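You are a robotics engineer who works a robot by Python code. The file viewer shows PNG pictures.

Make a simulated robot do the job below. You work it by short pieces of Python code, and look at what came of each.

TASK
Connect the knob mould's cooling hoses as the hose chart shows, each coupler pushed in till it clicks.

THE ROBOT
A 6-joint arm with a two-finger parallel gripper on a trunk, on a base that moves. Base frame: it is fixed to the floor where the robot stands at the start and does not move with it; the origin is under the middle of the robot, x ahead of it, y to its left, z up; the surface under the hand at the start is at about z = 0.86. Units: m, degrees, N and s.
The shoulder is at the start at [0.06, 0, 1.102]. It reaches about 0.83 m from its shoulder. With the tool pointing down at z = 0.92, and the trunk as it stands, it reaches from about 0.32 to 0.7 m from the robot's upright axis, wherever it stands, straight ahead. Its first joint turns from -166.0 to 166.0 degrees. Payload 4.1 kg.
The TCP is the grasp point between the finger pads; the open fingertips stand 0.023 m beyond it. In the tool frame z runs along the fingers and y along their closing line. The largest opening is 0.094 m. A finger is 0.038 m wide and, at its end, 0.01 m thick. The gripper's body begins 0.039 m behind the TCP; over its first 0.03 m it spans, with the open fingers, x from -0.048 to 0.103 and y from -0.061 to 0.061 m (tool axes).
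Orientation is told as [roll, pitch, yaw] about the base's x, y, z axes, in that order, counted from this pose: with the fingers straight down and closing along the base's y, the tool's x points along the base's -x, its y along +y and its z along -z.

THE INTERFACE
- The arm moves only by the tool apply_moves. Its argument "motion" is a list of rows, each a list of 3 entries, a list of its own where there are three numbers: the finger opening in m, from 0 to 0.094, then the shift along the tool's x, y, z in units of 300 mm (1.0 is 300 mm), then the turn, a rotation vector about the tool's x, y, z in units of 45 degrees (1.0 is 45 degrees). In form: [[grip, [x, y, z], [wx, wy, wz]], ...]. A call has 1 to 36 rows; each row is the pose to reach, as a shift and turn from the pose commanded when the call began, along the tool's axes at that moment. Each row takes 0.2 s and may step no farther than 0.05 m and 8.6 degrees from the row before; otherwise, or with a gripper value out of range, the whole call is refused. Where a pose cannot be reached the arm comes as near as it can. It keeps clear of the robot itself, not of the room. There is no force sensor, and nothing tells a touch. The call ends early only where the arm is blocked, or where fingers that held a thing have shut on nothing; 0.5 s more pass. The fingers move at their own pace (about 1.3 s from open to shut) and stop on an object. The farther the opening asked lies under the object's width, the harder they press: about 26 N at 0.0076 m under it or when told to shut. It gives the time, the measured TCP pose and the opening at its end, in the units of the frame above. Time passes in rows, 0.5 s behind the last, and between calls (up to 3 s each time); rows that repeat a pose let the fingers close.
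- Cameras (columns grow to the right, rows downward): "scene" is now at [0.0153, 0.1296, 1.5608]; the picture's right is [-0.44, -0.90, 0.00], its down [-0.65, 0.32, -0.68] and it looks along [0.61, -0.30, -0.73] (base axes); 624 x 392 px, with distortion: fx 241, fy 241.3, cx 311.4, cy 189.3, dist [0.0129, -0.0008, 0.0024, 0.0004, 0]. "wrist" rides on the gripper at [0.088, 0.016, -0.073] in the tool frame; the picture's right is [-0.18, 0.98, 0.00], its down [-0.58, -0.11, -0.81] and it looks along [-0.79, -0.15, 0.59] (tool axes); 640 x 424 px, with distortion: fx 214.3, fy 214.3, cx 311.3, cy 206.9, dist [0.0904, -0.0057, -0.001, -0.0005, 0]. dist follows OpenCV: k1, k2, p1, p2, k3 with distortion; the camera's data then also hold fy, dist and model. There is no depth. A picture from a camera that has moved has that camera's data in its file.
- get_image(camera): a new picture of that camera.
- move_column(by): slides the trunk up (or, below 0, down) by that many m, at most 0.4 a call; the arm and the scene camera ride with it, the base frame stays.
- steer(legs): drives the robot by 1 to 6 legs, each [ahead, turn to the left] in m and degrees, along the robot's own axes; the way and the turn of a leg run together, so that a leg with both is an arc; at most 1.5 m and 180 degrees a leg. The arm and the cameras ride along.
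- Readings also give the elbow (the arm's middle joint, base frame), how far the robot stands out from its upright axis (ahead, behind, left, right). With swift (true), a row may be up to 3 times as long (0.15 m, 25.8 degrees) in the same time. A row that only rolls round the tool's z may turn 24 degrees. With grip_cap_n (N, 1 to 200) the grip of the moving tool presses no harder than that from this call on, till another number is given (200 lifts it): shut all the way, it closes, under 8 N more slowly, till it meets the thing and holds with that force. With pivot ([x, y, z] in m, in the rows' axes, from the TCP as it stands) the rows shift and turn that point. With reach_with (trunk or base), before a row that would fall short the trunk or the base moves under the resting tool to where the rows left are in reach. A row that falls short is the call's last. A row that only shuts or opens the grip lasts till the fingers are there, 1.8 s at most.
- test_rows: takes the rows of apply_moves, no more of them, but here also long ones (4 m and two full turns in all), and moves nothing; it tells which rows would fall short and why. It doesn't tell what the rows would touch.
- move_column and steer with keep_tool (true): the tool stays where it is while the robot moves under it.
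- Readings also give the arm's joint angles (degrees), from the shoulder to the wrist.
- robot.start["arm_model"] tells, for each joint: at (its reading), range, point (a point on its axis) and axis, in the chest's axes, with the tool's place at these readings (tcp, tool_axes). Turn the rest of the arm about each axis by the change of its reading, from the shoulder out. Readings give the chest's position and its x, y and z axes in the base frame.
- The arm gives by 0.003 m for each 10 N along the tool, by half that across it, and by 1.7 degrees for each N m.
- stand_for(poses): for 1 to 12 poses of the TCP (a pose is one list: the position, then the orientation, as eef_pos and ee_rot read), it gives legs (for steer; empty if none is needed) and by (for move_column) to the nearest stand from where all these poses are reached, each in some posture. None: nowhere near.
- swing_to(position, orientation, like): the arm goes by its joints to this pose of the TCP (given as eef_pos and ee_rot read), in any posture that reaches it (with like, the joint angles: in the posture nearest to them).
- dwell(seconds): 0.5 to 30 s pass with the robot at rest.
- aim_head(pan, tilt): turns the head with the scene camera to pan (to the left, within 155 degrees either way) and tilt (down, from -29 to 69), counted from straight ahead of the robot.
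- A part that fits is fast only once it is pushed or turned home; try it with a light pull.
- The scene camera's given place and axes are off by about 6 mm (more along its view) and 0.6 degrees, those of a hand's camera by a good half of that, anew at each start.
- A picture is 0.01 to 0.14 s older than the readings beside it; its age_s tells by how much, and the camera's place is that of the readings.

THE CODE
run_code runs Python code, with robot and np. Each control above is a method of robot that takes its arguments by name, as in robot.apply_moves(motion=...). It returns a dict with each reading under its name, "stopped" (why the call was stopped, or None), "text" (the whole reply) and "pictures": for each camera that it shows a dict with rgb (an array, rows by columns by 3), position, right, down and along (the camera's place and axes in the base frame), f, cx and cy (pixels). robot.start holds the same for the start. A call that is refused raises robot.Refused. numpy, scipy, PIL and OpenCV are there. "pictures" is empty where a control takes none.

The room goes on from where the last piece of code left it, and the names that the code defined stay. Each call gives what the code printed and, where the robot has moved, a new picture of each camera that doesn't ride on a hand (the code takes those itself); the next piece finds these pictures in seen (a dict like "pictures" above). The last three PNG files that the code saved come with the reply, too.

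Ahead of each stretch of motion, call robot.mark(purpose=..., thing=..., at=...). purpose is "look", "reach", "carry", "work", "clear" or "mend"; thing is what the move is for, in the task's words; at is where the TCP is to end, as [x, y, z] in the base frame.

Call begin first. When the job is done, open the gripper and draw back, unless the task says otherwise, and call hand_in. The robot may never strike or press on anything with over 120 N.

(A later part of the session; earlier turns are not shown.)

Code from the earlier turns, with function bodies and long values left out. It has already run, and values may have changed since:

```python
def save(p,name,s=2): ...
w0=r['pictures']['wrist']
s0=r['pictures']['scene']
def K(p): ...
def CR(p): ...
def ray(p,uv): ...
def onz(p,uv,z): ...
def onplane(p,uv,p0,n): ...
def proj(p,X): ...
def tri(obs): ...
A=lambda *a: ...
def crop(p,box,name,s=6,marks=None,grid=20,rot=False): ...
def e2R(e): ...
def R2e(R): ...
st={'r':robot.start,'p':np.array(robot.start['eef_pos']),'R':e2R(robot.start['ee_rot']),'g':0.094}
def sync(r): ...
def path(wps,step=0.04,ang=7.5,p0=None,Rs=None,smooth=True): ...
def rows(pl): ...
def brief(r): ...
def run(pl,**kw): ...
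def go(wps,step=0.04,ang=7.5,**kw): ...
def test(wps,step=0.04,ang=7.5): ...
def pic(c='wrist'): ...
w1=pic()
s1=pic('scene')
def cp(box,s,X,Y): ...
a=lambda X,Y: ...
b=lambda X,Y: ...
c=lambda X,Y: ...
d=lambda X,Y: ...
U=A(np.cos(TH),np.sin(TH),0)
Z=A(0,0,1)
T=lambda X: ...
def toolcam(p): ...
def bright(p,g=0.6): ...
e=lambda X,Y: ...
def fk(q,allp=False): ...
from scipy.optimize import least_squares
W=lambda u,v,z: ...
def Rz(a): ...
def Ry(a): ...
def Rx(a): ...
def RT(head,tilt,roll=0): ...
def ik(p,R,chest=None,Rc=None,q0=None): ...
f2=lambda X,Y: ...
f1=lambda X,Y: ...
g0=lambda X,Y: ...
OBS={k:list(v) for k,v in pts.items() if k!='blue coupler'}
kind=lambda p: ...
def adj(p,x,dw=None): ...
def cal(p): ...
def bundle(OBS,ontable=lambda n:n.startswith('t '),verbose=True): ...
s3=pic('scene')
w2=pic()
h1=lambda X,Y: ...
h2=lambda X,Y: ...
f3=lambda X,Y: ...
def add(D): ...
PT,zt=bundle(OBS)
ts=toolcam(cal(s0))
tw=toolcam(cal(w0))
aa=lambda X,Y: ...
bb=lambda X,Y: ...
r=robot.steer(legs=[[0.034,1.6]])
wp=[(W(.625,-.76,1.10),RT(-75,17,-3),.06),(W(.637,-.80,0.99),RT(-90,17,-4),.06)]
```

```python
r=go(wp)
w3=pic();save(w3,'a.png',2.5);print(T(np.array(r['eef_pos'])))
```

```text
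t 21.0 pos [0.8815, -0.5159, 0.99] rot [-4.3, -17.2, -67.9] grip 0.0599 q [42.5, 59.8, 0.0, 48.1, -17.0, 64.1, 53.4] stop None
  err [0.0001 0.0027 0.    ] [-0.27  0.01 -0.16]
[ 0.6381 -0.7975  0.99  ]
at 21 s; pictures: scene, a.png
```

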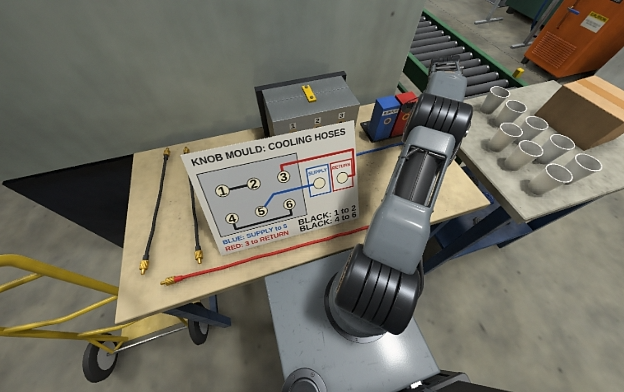

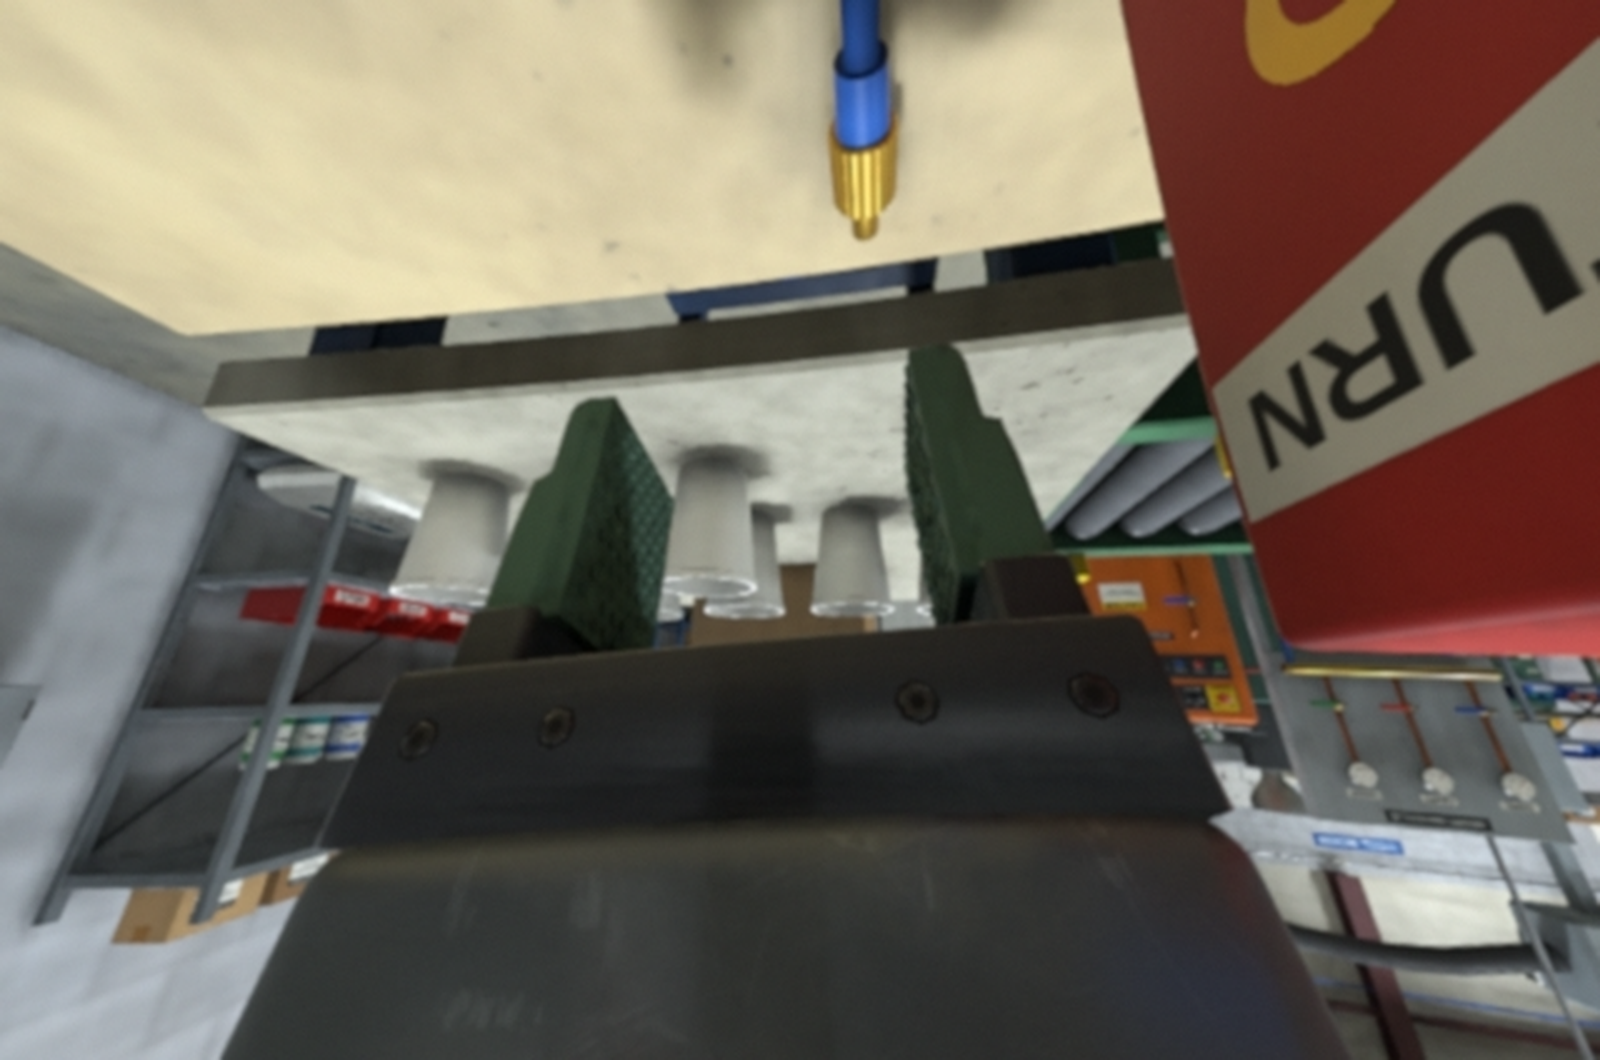

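```python
crop(w3,(300,0,390,110),'a.png',11,grid=10)
crop(w3,(430,0,640,280),'b.png',4)
crop(w3,(0,0,300,180),'c.png',5)
```

```text
at 21 s; pictures: a.png, b.png, c.png
```

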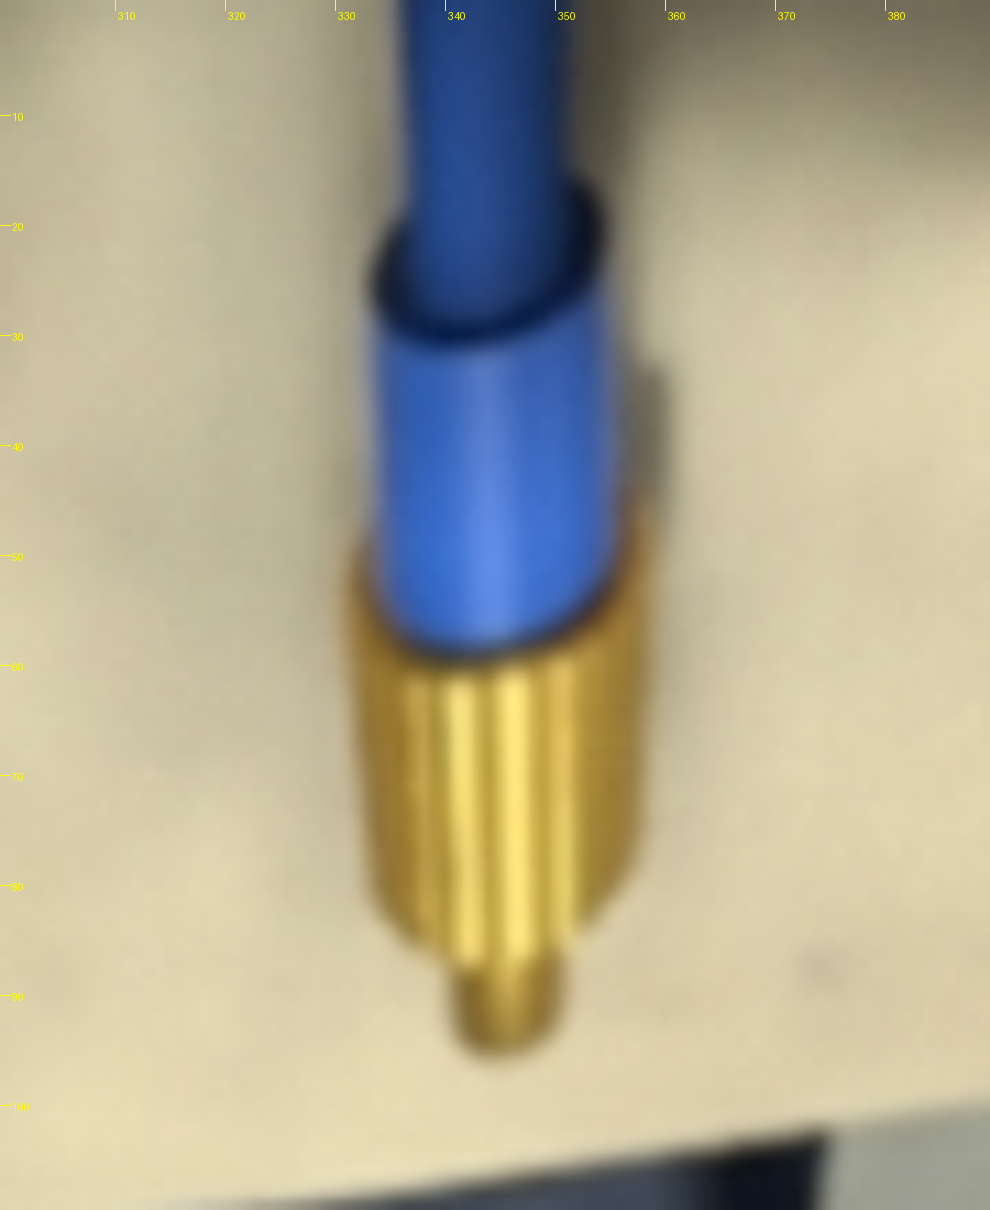

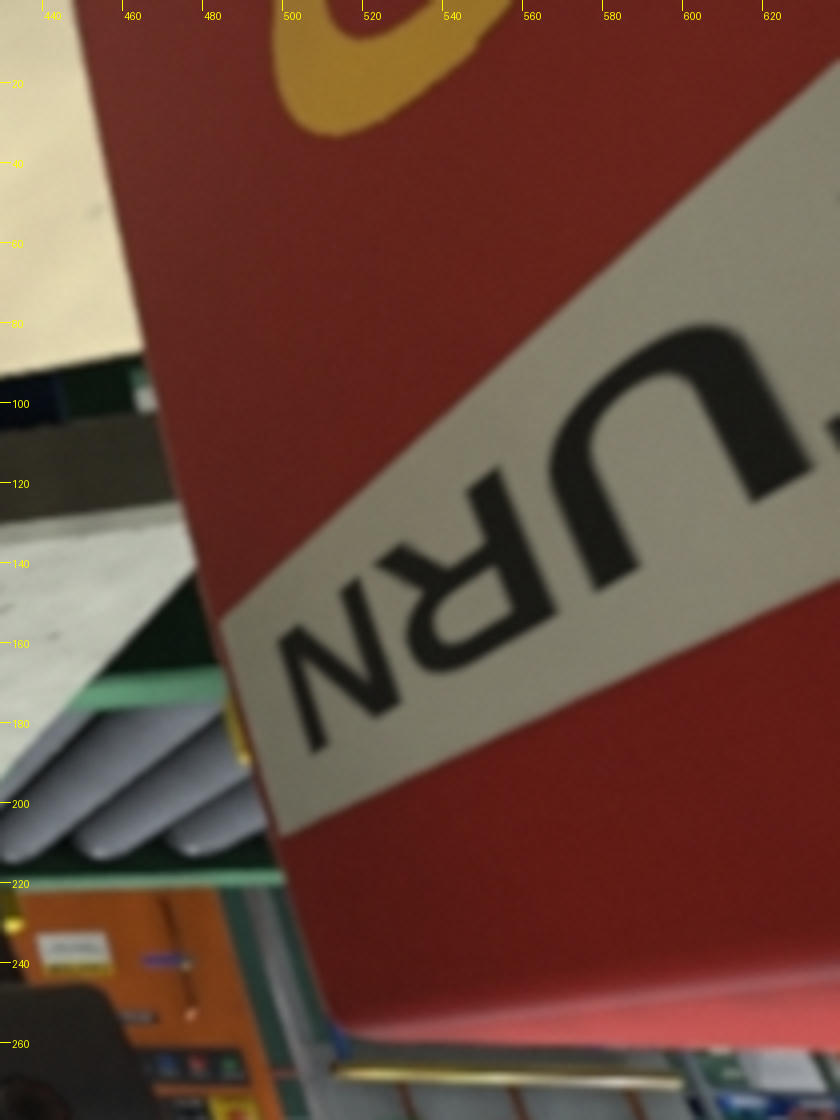

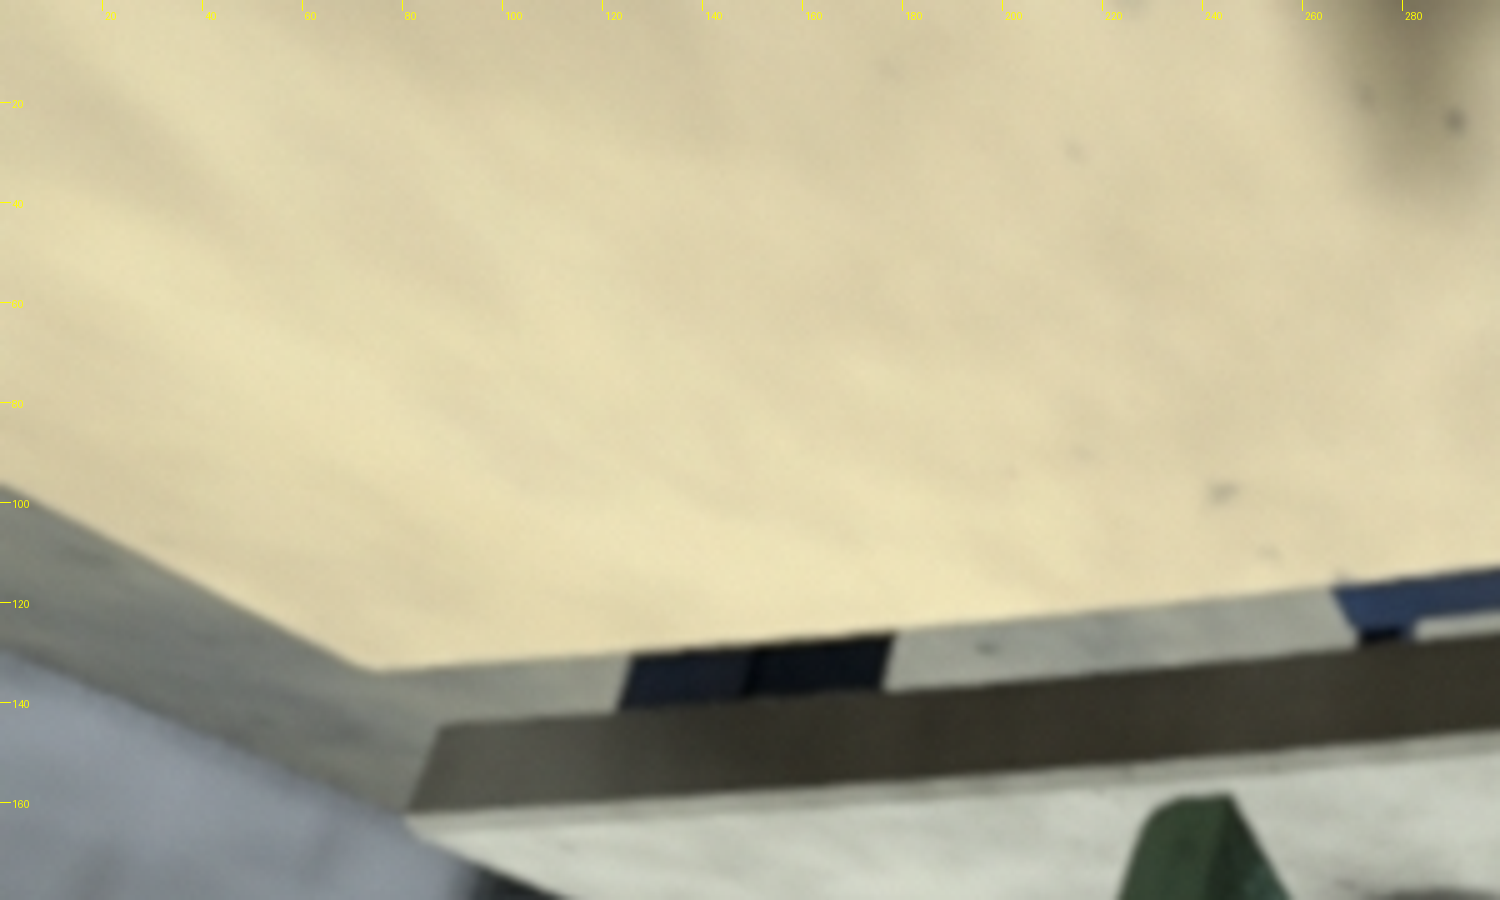

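```python
k1=lambda X,Y:(w3,cp((430,0),4,X,Y));k2=lambda X,Y:(w3,cp((0,0),5,X,Y))
print(proj(cal(w1),onz(cal(w3),k2(1222,492)[1],zt)),b(105,82)[1])
add({'t NR':[k2(368,673),g0(125,465),(s3,A(1198,482)/2.5-.5)],'lab RB':[k1(220,623),h1(111,114),b(386,723)],'lab RT':[k1(280,837),h1(95,177),b(380,773)],'t dot3':[k2(1222,492),b(105,82)]})
PT,zt=bundle(OBS,verbose=False)
for n in ('supply','return','p1','p2','p3','lab RB','t NR'):print(n,T(PT[n]))
from scipy.ndimage import map_coordinates,gaussian_filter
DIM=A(.011,.026,.005,.016,.0085,.02)
def axis(h,pt): return Rz(21+h)@A(np.cos(np.radians(pt)),0,np.sin(np.radians(pt)))
def contour(cam,P,ax,D):
    rb,Lb,rn,Ln,rf,Lf=D;o=cam['position']-P;oa=o@ax;e1=o-oa*ax;dd=np.linalg.norm(e1);e1=e1/dd;e2=np.cross(ax,e1)
    X=[];Tn=[];lab=[]
    def side(r_,s0_,s1_,n,l):
        ph=np.arccos(min(.999,r_/dd))
        for sg in(1,-1):
            for s_ in np.linspace(s0_,s1_,n): X.append(s_*ax+r_*(np.cos(ph)*e1+sg*np.sin(ph)*e2));Tn.append(ax);lab.append(l)
    def arc(r_,s_,n,l,fr=.85):
        ph=np.arccos(min(.999,r_/dd))*fr
        for t in np.linspace(-ph,ph,n): X.append(s_*ax+r_*(np.cos(t)*e1+np.sin(t)*e2));Tn.append(-np.sin(t)*e1+np.cos(t)*e2);lab.append(l)
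    side(rb,-.002,-Lb+.002,10,0);arc(rb,0,14,1);side(rn,.003,Ln-.002,6,2);arc(rn,Ln,7,3,.7);side(rf,-Lb-.003,-Lb-Lf+.002,8,4);arc(rf,-Lb-Lf,9,5,.7);arc(rf if oa<-Lb else rb,-Lb,9,6,.7)
    return np.array(X)+P,np.array(Tn),np.array(lab)
def visible(cam,X,P,ax,D):
    rb,Lb,rn,Ln,rf,Lf=D;d_=cam['position']-X;d_/=np.linalg.norm(d_,axis=1)[:,None]
    Q=X[:,None]+d_[:,None]*np.linspace(.001,.07,70)[None,:,None]-P;s_=Q@ax;rr=np.linalg.norm(Q-s_[...,None]*ax,axis=2)
    return ~(((s_<0)&(s_>-Lb)&(rr<rb-2e-4))|((s_>0)&(s_<Ln)&(rr<rn-2e-4))|((s_<-Lb)&(s_>-Lb-Lf)&(rr<rf-2e-4))).any(1)
def edges(cam,P,ax,D,rng,occl=None):
    X,Tn,lab=contour(cam,P,ax,D);vis=visible(cam,X,P,ax,D)
    if occl is not None: vis&=~occl(cam,X)
    uv=proj(cam,X);t=proj(cam,X+Tn*1e-4)-uv;t/=np.linalg.norm(t,axis=1)[:,None];n=np.c_[-t[:,1],t[:,0]]
    vis&=(uv[:,1]>2)&(uv[:,0]>2)&(uv[:,0]<cam['rgb'].shape[1]-3)
    ss=np.arange(-rng-.5,rng+.51,.125);im=cam['rgb'].astype(float);prof=0
    for k in(-1,0,1):
        q=uv[:,None]+n[:,None]*ss[None,:,None]+t[:,None]*k*.7
        prof=prof+np.stack([map_coordinates(im[...,c_],[q[...,1],q[...,0]],order=1,mode='nearest') for c_ in range(3)],-1)/3
    g=np.linalg.norm(gaussian_filter(prof,(0,4,0),order=(0,1,0),mode='nearest'),axis=2)*8
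    k=(g*np.exp(-.5*(ss/(rng*1.3))**2)).argmax(1);gm=g[np.arange(len(k)),k]
    return uv+n*ss[k][:,None],n,vis&(gm>7)&(np.abs(ss[k])<rng)
def fitc(cams,P,h,pt=0,fixz=True,fitdim=False,fitpitch=False,occl=None,rngs=(6,4,3,2,2),prior=None):
    x=np.r_[P,h,pt,DIM];x0=x.copy();sg=np.r_[.02,.02,1e-5 if fixz else .01,20,8 if fitpitch else 1e-3,[.003 if fitdim else 1e-6]*6]
    for rng in rngs:
        E=[edges(c_,x[:3],axis(*x[3:5]),x[5:],rng,occl) for c_ in cams]
        def f(y):
            xx=x0+y*sg;res=[y*.4]
            if prior is not None: res.append(np.atleast_1d(prior(xx))*.4)
            for c_,(uv,n,ok) in zip(cams,E):
                X,_,_=contour(c_,xx[:3],axis(*xx[3:5]),xx[5:]);res.append(((proj(c_,X)-uv)*n).sum(1)[ok])
            return np.concatenate(res)
        s=least_squares(f,(x-x0)/sg,loss='soft_l1',f_scale=.5);x=x0+s.x*sg
    sd=np.sqrt(np.diag(np.linalg.inv(s.jac.T@s.jac)))*sg*.4
    print('fit',T(x[:3]),'head %.1f pitch %.1f'%tuple(x[3:5]),'dim',x[5:] if fitdim else '','rms %.2f n %d'%(np.sqrt(np.mean(s.fun[11:]**2)),len(s.fun)-11),'sd',sd[:5])
    return x
def showc(cam,x,name,occl=None,m=14,extra=None):
    ax=axis(*x[3:5]);X,_,_=contour(cam,x[:3],ax,x[5:]);v=visible(cam,X,x[:3],ax,x[5:])
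    if occl is not None:v&=~occl(cam,X)
    uv=proj(cam,X);mk=uv[v]
    if extra is not None: ee=proj(cam,extra);uv=np.vstack([uv,ee]);mk=np.vstack([mk,ee])
    box=(int(uv[:,0].min()-m),int(uv[:,1].min()-m),int(uv[:,0].max()+m),int(uv[:,1].max()+m))
    s_=int(900/max(box[2]-box[0],box[3]-box[1]));crop(cam,box,name,s_,marks=mk,grid=10);print(name,'box',box,'scale',s_)
c3=cal(w3);P0=onz(c3,(345,79),zt+.011)
x=fitc([c3],P0,-90,fitdim=True);showc(c3,x,'a.png')
```

```text
[[159.6262  98.1355]] (196.16666666666666, 98.61111111111111)
scene [0.0071 0.0014 0.0033] [-0.7959  0.3316 -0.5113] +- [0.0012 0.0021 0.002 ] [0.1141 0.0861 0.0898]
wrist [ 0.0015 -0.0017 -0.0005] [0.1955 0.1866 0.1652] +- [0.0011 0.0021 0.0012] [0.12   0.0959 0.1042]
table 0.8648116810820543 0.0022806433960499478 rms px 1.976940090696967
supply [ 0.6995 -0.6576  0.964 ]
return [ 0.6997 -0.732   0.9637]
p1 [ 0.6987 -0.3151  1.0043]
p2 [ 0.6988 -0.3949  1.0048]
p3 [ 0.6994 -0.4744  1.0033]
lab RB [ 0.7002 -0.7619  0.9925]
t NR [ 0.3398 -0.8726  0.8646]
fit [ 0.6605 -0.8301  0.8758] head -90.0 pitch 0.0 dim [0.0098 0.0207 0.0044 0.0136 0.007  0.0181] rms 0.34 n 81 sd [0.0001 0.0002 0.     0.1763 0.001 ]
a.png box (316, 7, 372, 109) scale 8
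at 21 s; pictures: a.png
```

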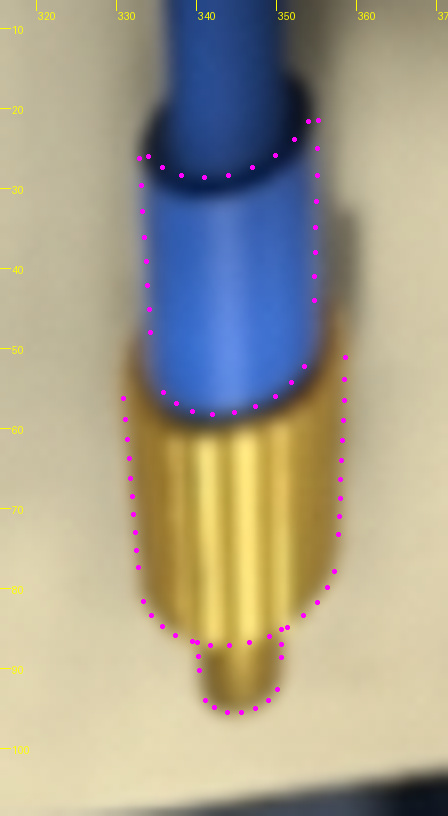

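```python
del OBS['t dot3']
PT,zt=bundle(OBS,verbose=False)
def contour(cam,P,ax,D):
    rb,Lb,rn,Ln,rf,Lf=D;o=cam['position']-P;oa=o@ax;e1=o-oa*ax;dd=np.linalg.norm(e1);e1=e1/dd;e2=np.cross(ax,e1)
    X=[];Tn=[];lab=[]
    def side(r_,s0_,s1_,n,l):
        ph=np.arccos(min(.999,r_/dd))
        for sg in(1,-1):
            for s_ in np.linspace(s0_,s1_,n): X.append(s_*ax+r_*(np.cos(ph)*e1+sg*np.sin(ph)*e2));Tn.append(ax);lab.append(l)
    def arc(r_,s_,n,l,fr=.85):
        ph=np.arccos(min(.999,r_/dd))*fr
        for t in np.linspace(-ph,ph,n): X.append(s_*ax+r_*(np.cos(t)*e1+np.sin(t)*e2));Tn.append(-np.sin(t)*e1+np.cos(t)*e2);lab.append(l)
    side(rb,-.002,-Lb+.002,10,0);arc(rb,0,14,1);side(rn,.003,Ln-.002,6,2);arc(rn,Ln,7,3,.7);side(rf,-Lb-.003,-Lb-Lf+.002,8,4);arc(rf,-Lb-Lf,9,5,.6);arc(rb,-Lb,9,6,.6)
    return np.array(X)+P,np.array(Tn),np.array(lab)
def edges(cam,P,ax,D,rng,occl=None):
    X,Tn,lab=contour(cam,P,ax,D);vis=visible(cam,X,P,ax,D)
    if occl is not None: vis&=~occl(cam,X)
    uv=proj(cam,X);t=proj(cam,X+Tn*1e-4)-uv;t/=np.linalg.norm(t,axis=1)[:,None];n=np.c_[-t[:,1],t[:,0]]
    fw=np.sign(((proj(cam,X+ax*1e-4)-uv)*n).sum(1))
    vis&=(uv[:,1]>2)&(uv[:,0]>2)&(uv[:,0]<cam['rgb'].shape[1]-3)
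    ss=np.arange(-rng-.5,rng+.51,.125);im=cam['rgb'].astype(float);prof=0
    for k in(-1,0,1):
        q=uv[:,None]+n[:,None]*ss[None,:,None]+t[:,None]*k*.7
        prof=prof+np.stack([map_coordinates(im[...,c_],[q[...,1],q[...,0]],order=1,mode='nearest') for c_ in range(3)],-1)/3
    G=gaussian_filter(prof,(0,4,0),order=(0,1,0),mode='nearest')*8;g=np.linalg.norm(G,axis=2)
    m=lab>=5;g[m]=np.maximum(0,G[m].sum(2)*fw[m,None]/1.7)
    k=(g*np.exp(-.5*(ss/(rng*1.3))**2)).argmax(1);gm=g[np.arange(len(k)),k]
    return uv+n*ss[k][:,None],n,vis&(gm>7)&(np.abs(ss[k])<rng)
DIM=A(.01,.02,.0045,.014,.007,.017)
c3=cal(w3);x=fitc([c3],onz(c3,(345,79),zt+.01),-90,fitdim=True);xb=x
def grasp_pose(P,h,tilt,back=.002,clear=.001,side=0):
    t=np.radians(tilt);ax=axis(h,0)
    p=P-ax*(back+.019*np.cos(t)+.023*np.sin(t))+np.cross(Z,ax)*side;p[2]=zt+clear+.023*np.cos(t)+.019*np.sin(t)
    return p,RT(h,tilt)
gp,gR=grasp_pose(x[:3],-91,10,side=-.016);print(T(gp))
wp=[(gp+Z*.045-U*.002,gR,.066),(gp+Z*.018,gR,.066)];test(wp)
r=go(wp,step=.025)
w4=pic();save(w4,'a.png',2.5)
```

```text
scene [0.0063 0.0003 0.0026] [-0.7814  0.3454 -0.5114] +- [0.0012 0.0021 0.002 ] [0.1135 0.0855 0.0896]
wrist [ 0.0023 -0.0014 -0.0005] [0.0788 0.2384 0.3205] +- [0.0011 0.0021 0.0012] [0.1179 0.0952 0.1038]
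table 0.8634281288152633 0.0022408988619864634 rms px 0.16712890223076302
fit [ 0.6617 -0.8335  0.8734] head -89.8 pitch -0.0 dim [0.01   0.0214 0.0044 0.0139 0.0071 0.0167] rms 0.23 n 81 sd [0.0001 0.0002 0.     0.1691 0.001 ]
[ 0.6462 -0.8085  0.8904]
every row is in reach
t 22.3 pos [0.8957, -0.522, 0.9069] rot [-0.1, -10.0, -70.0] grip 0.066 q [44.6, 74.1, 0.0, 34.3, -8.0, 64.9, 49.4] stop None
  err [ 0.0027  0.0013 -0.0015] [-0.03  0.09 -0.02]
at 22 s; pictures: scene, a.png
```

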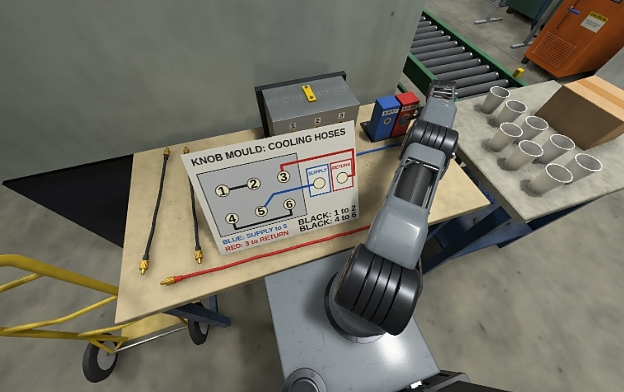

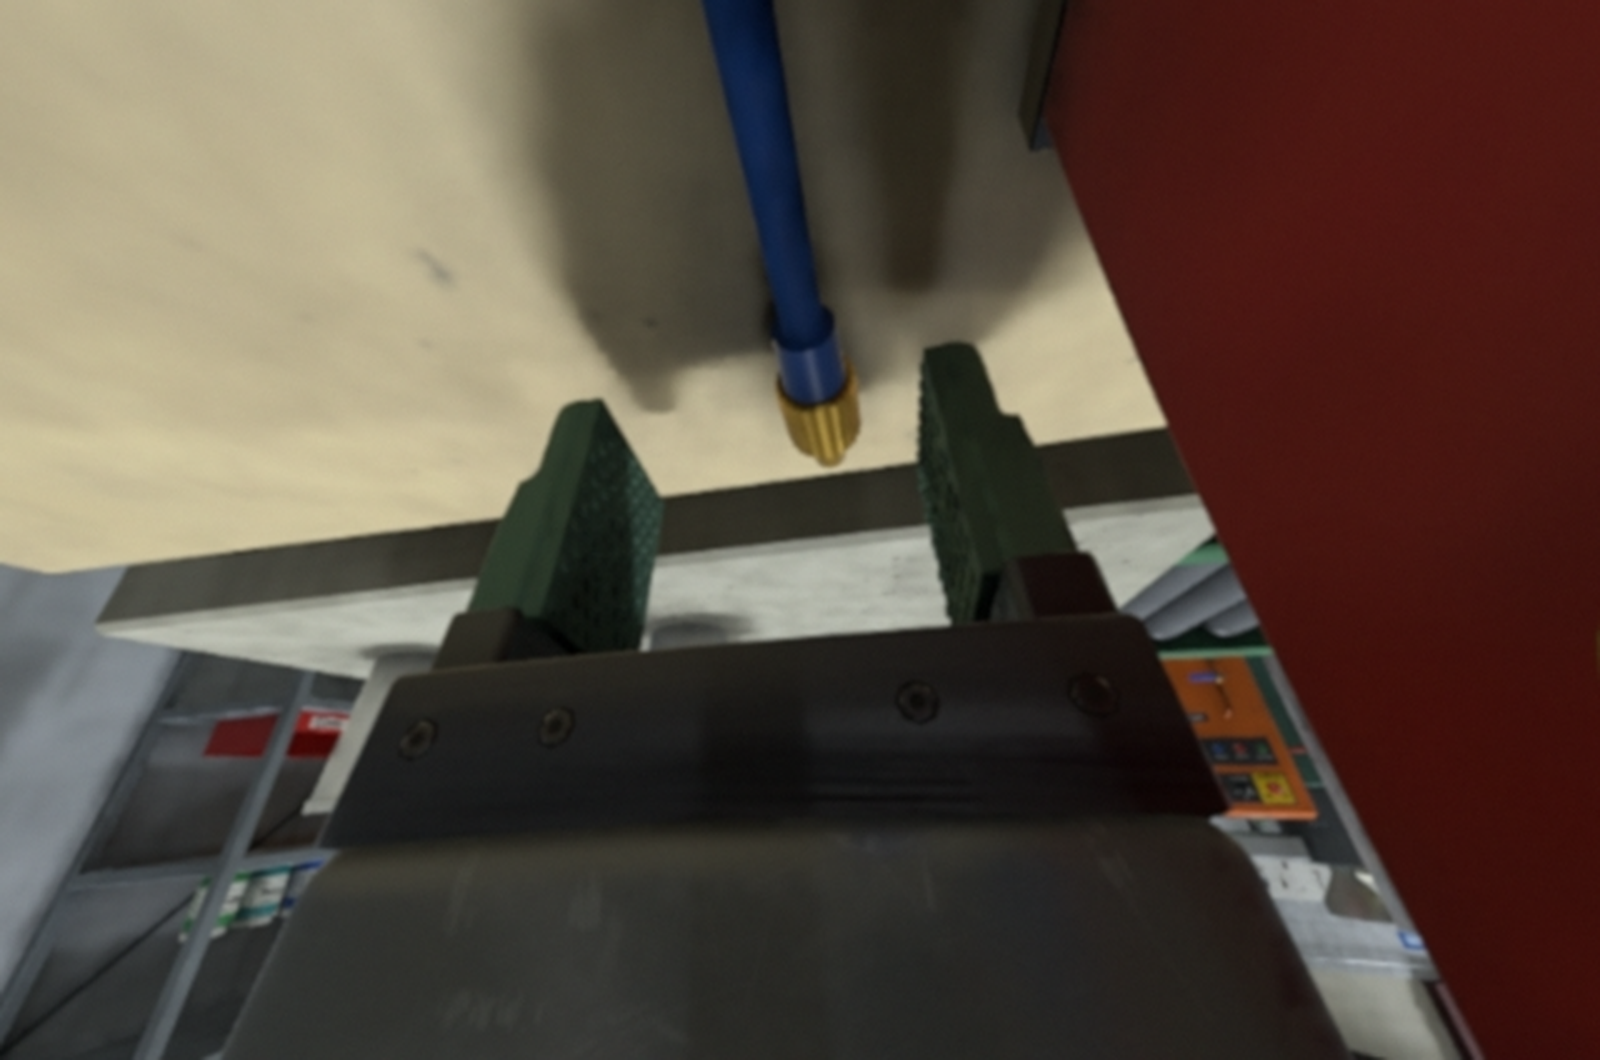

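```python
c4=cal(w4);DIM=xb[5:].copy()
x=fitc([c4],xb[:3],-90,rngs=(8,6,4,3,2));x=fitc([c3,c4],xb[:3],-90,fixz=False,fitdim=True,fitpitch=True,rngs=(8,6,4,3,3));showc(c4,x,'a.png')
for p in (w1,w2,w3,w4):
    t=toolcam(p);print(t['position'],t['along'],t['right'])
r=st['r'];print(r['eef_pos'],np.array(r['chest axes']).T@fk(r['joint angles'])[0]+r['chest position'],st['p'],w4['position']-w4['R']@A(.088,.016,-.073))
rr=robot.get_image(camera='wrist');print(rr.keys(),rr['pictures']['wrist']['position'],w4['position'])
crop(bright(w4),(200,110,440,290),'b.png',6)
crop(bright(w3),(200,110,440,290),'c.png',6)
```

```text
fit [ 0.6611 -0.8322  0.8734] head -89.6 pitch 0.0 dim  rms 0.64 n 74 sd [0.0001 0.0001 0.     0.2011 0.001 ]
fit [ 0.6615 -0.833   0.8751] head -89.3 pitch 6.2 dim [0.0097 0.0198 0.0043 0.0123 0.0068 0.0157] rms 0.82 n 158 sd [0.0001 0.0004 0.0005 0.172  1.0915]
a.png box (296, 117, 358, 202) scale 10
[ 0.0859  0.0166 -0.0724] [-0.793  -0.1507  0.5903] [-0.1854  0.9827  0.0019]
[ 0.0885  0.0168 -0.0727] [-0.794  -0.1493  0.5893] [-0.1845  0.9828  0.0005]
[ 0.0863  0.0161 -0.0733] [-0.7933 -0.1489  0.5903] [-0.1857  0.9826 -0.0016]
[ 0.0889  0.0162 -0.0734] [-0.7927 -0.1476  0.5914] [-0.1835  0.983  -0.0005]
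[0.8957, -0.522, 0.9069] [ 0.8956 -0.5215  0.9064] [ 0.893  -0.5233  0.9084] [ 0.8956 -0.5211  0.9071]
dict_keys(['stopped', 'text', 'taken', 'pictures']) [ 0.8768 -0.4222  0.9637] [ 0.8768 -0.4222  0.9637]
at 22 s; pictures: a.png, b.png, c.png
```

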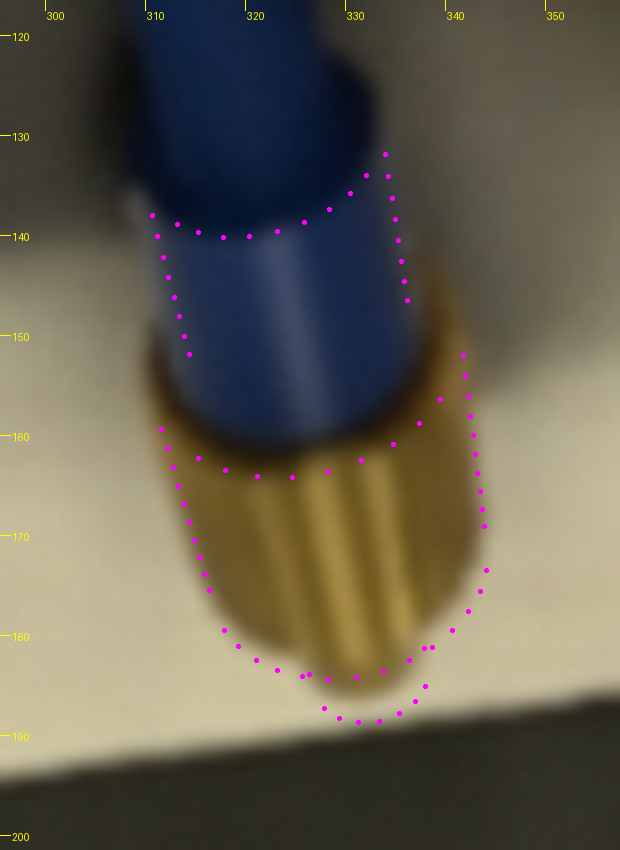

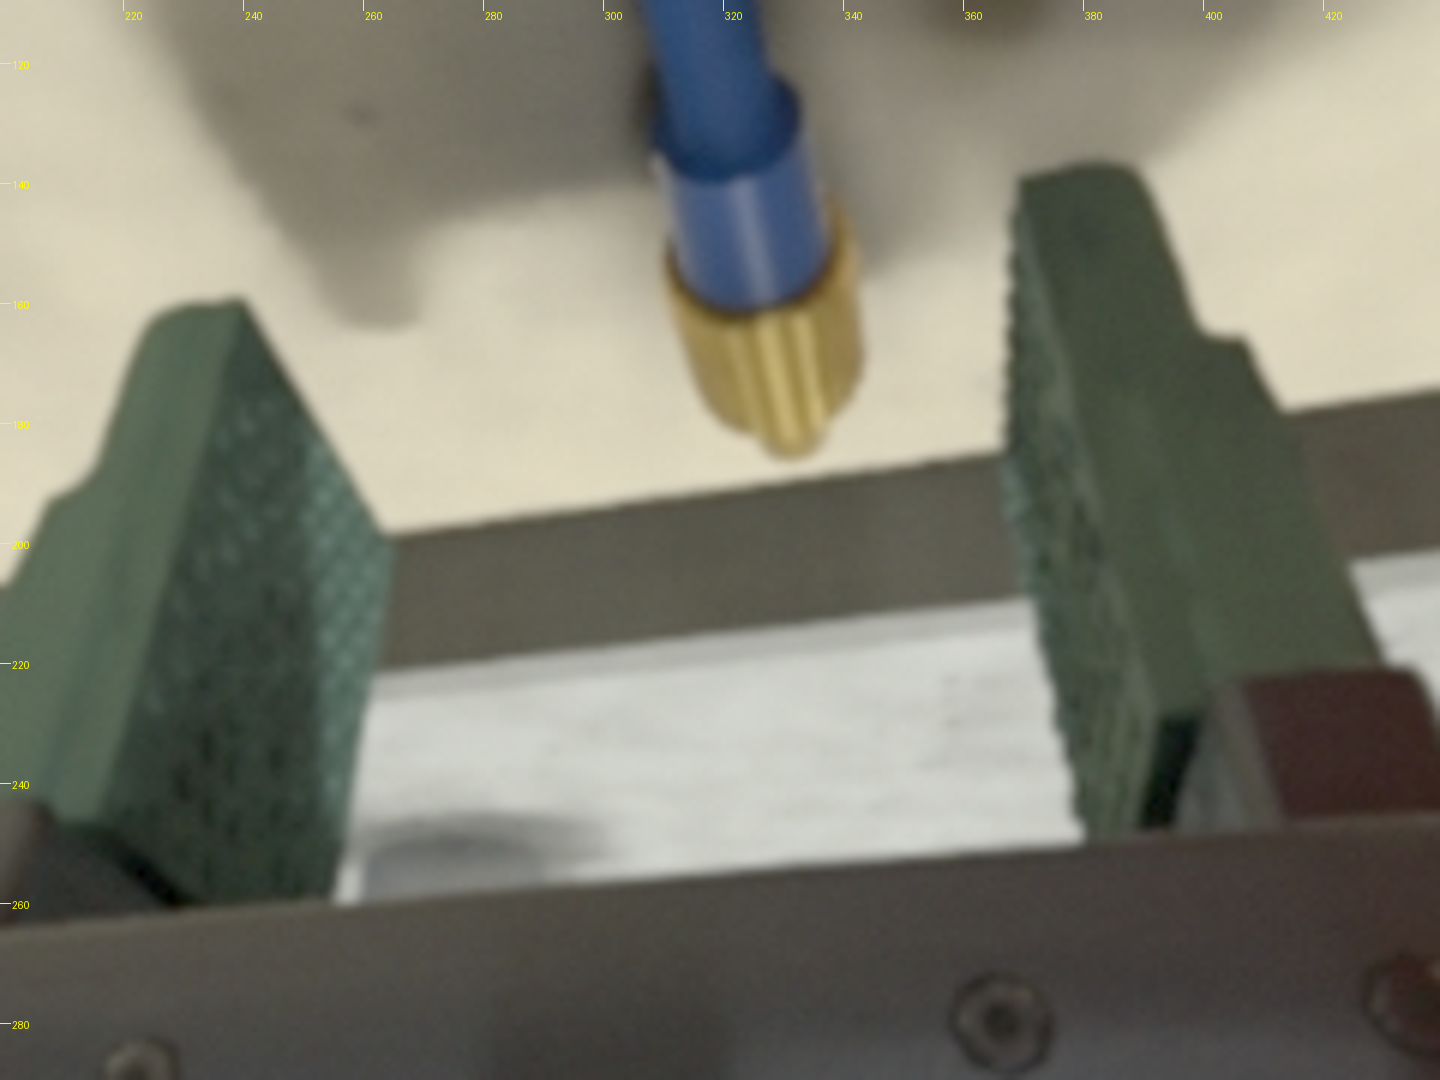

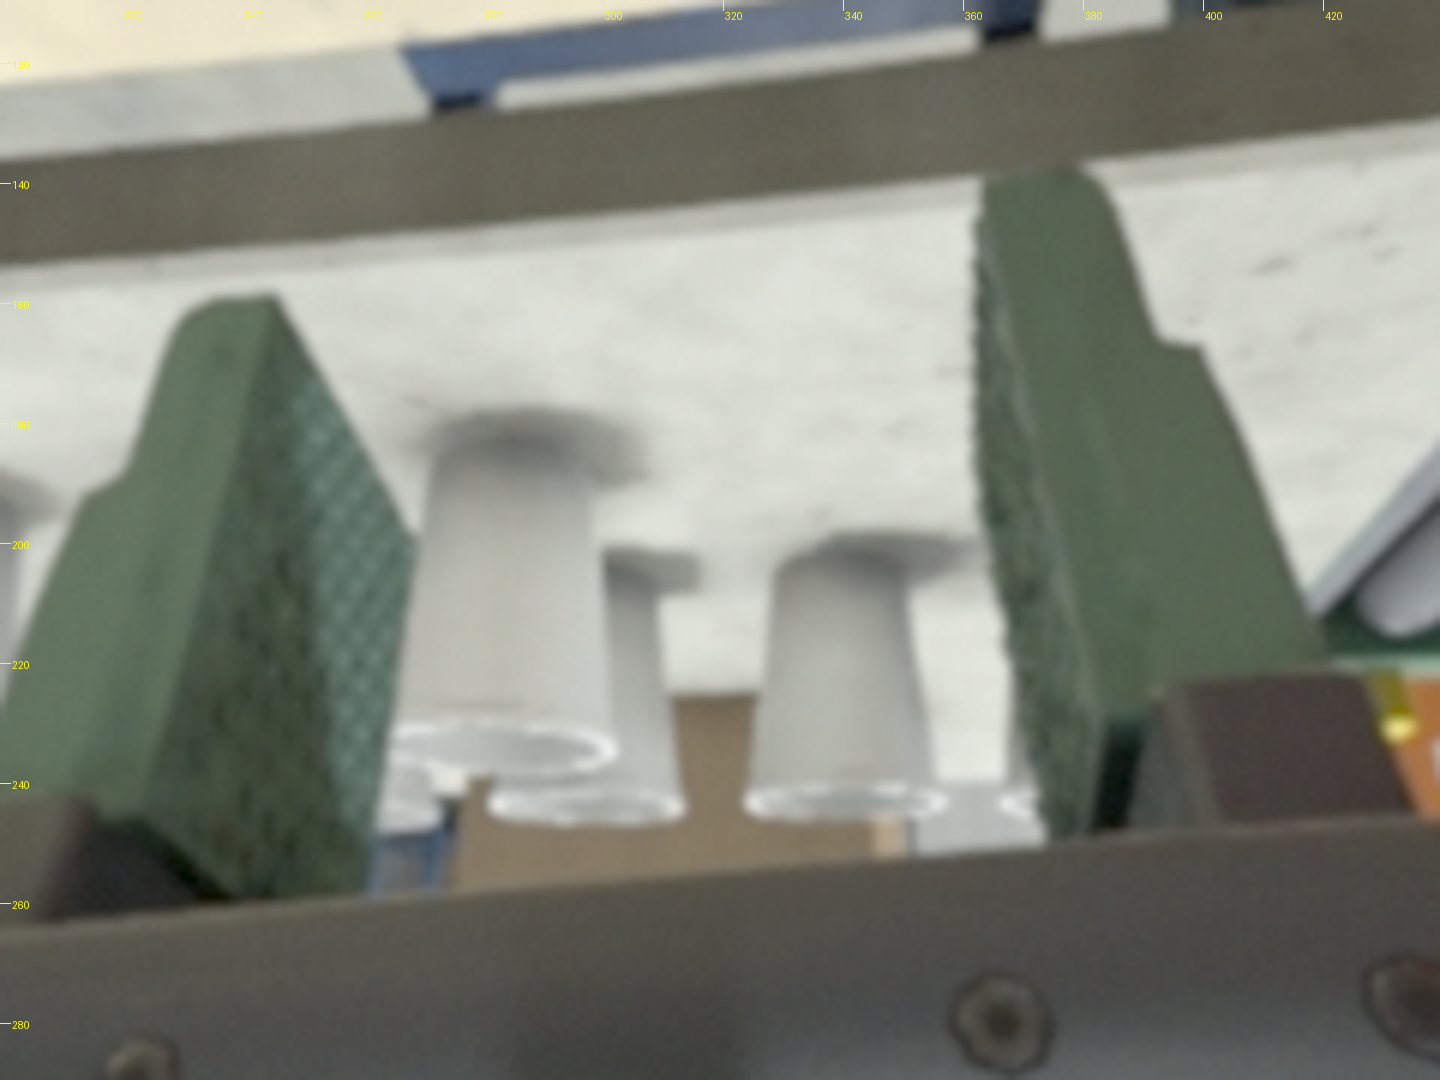

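```python
TC=dict(w4);TC['position']=A(.0882,.0164,-.0733);al=A(-.7932,-.1487,.5905);rt=A(-.1845,.9828,0);TC['along']=al/np.linalg.norm(al);TC['right']=rt;TC['down']=np.cross(al,rt)
def shifted(c_,d_): q=dict(c_);q['position']=c_['position']-d_;return q
tcc=cal(TC);print(tcc['position'])
m=lambda X,Y:cp((200,110),6,X,Y);m0=lambda X,Y:cp((120,110),3.7,X,Y)
FC={'-rear':(-1,[(.0942,m0(355,201)),(.066,m(244,296)),(.06,m(275,292))]),'-front':(-1,[(.0942,m0(464,345)),(.066,m(397,542)),(.06,m(419,542))]),'+rear':(1,[(.0942,m0(1036,89)),(.066,m(1017,177)),(.06,m(981,180))])}
for n,(sg,l) in FC.items():
    print(n,tri([(shifted(tcc,A(0,sg*g/2,0)),uv) for g,uv in l]),[onplane(shifted(tcc,A(0,sg*g/2,0)),uv,A(.019 if 'rear' in n else -.019,0,0),A(1,0,0)) for g,uv in l])
def fitc(cams,P,h,pt=0,fixz=True,fitdim=False,fitpitch=False,occl=None,rngs=(6,4,3,2,2),prior=None,quiet=False):
    nc=len(cams);x=np.r_[P,h,pt,DIM,np.zeros(3*nc)];x0=x.copy();sg=np.r_[.02,.02,1e-5 if fixz else .01,20,8 if fitpitch else 1e-3,[.003 if fitdim else 1e-6]*6,[.0009]*(3*nc-3),[1e-6]*3]
    for rng in rngs:
        E=[edges(c_,x[:3]+x[11+3*i:14+3*i],axis(*x[3:5]),x[5:11],rng,occl) for i,c_ in enumerate(cams)]
        def f(y):
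            xx=x0+y*sg;res=[y*.4]
            if prior is not None: res.append(np.atleast_1d(prior(xx))*.4)
            for i,(c_,(uv,n,ok)) in enumerate(zip(cams,E)):
                X,_,_=contour(c_,xx[:3]+xx[11+3*i:14+3*i],axis(*xx[3:5]),xx[5:11]);e_=((proj(c_,X)-uv)*n).sum(1)[ok];res.append(.5*e_/(1+(e_/.6)**2)**.25)
            return np.concatenate(res)
        s=least_squares(f,(x-x0)/sg);x=x0+s.x*sg
    sd=np.sqrt(np.diag(np.linalg.inv(s.jac.T@s.jac)))*sg*.4
    if not quiet: print('fit',T(x[:3]),'head %.1f pitch %.1f'%tuple(x[3:5]),'dim',x[5:11] if fitdim else '','rms %.2f n %d'%(2*np.sqrt(np.mean(s.fun[len(x):]**2)),len(s.fun)-len(x)),'sd',sd[:5],x[11:-3])
    return x[:11]
w4=pic();c4=cal(w4)
x=fitc([c4],xb[:3],-90,fixz=False,fitpitch=True);x=fitc([c4],xb[:3],-90,fitdim=True);x=fitc([c3,c4],xb[:3],-90,fixz=False,fitdim=True);showc(c4,x,'a.png')
print(tri([(c3,k2(1455,121)[1]),(c4,m(360,113))]))
```

```text
[ 0.089   0.0188 -0.0725]
-rear (array([0.0189, 0.0009, 0.0165]), [0.0005, 0.0003, 0.0002]) [array([0.019 , 0.0013, 0.0156]), array([0.019 , 0.0008, 0.0168]), array([0.019 , 0.0007, 0.0168])]
-front (array([-0.0155,  0.002 ,  0.0153]), [0.0001, 0.0003, 0.0003]) [array([-0.019 , -0.0002,  0.0182]), array([-0.019 ,  0.0006,  0.0185]), array([-0.019 ,  0.0002,  0.0181])]
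+rear (array([0.0176, 0.0023, 0.0184]), [0.0, 0.0001, 0.0002]) [array([0.019 , 0.0017, 0.0166]), array([0.019 , 0.0019, 0.0165]), array([0.019 , 0.0021, 0.0169])]
fit [ 0.6607 -0.8398  0.8702] head -89.3 pitch 5.3 dim  rms 0.49 n 77 sd [0.0005 0.0014 0.0009 0.4058 0.8603] []
fit [ 0.6611 -0.8326  0.8734] head -89.6 pitch 0.0 dim [0.0098 0.0218 0.0047 0.0175 0.0066 0.0159] rms 0.41 n 79 sd [0.0002 0.0005 0.     0.3411 0.001 ] []
fit [ 0.6609 -0.8353  0.8712] head -89.7 pitch 0.0 dim [0.0101 0.0218 0.0045 0.0141 0.0069 0.0166] rms 0.28 n 155 sd [0.0007 0.0024 0.0018 0.2369 0.001 ] [0.0009 0.0002 0.0002]
a.png box (295, 116, 357, 200) scale 10
(array([ 0.8688, -0.5193,  0.8624]), [0.0007, 0.0007])
at 22 s; pictures: a.png
```

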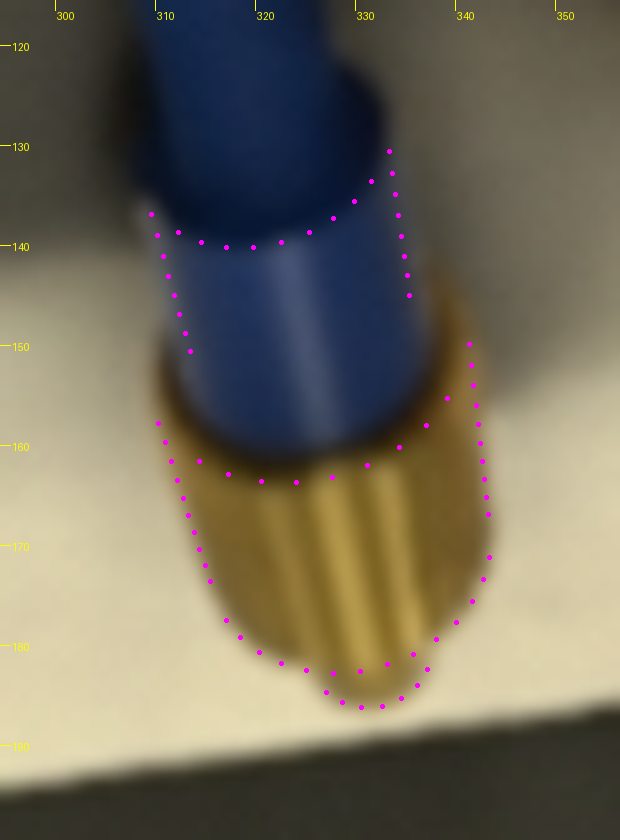

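```python
DIM=A(.010,.0216,.0045,.014,.007,.0165)
def err(): return np.array(st['r']['eef_pos'])-st['p']
gp=W(.648,-.8103,.884);gR=RT(-90.5,10)
r=go([(gp-err(),gR,.052)],step=.012)
print(T(np.array(r['eef_pos'])))
w5=pic();c5=cal(w5);x=fitc([c3,c4,c5],x[:3],-90,fixz=False,fitdim=True);showc(c5,x,'a.png');save(w5,'b.png',2.5)
```

```text
t 23.2 pos [0.8943, -0.5239, 0.8863] rot [0.0, -10.0, -69.5] grip 0.0518 q [44.8, 76.2, 0.0, 33.8, -8.0, 63.1, 48.8] stop None
  err [0.0016 0.0016 0.0008] [-0.  0.  0.]
[ 0.6472 -0.8096  0.8863]
fit [ 0.6614 -0.8309  0.876 ] head -89.8 pitch 0.0 dim [0.0097 0.0212 0.0045 0.0134 0.0068 0.0161] rms 0.36 n 229 sd [0.0006 0.0017 0.0011 0.2048 0.001 ] [ 0.0003 -0.      0.0003 -0.0003  0.0002 -0.0014]
a.png box (300, 145, 363, 224) scale 11
at 23 s; pictures: scene, a.png, b.png
```

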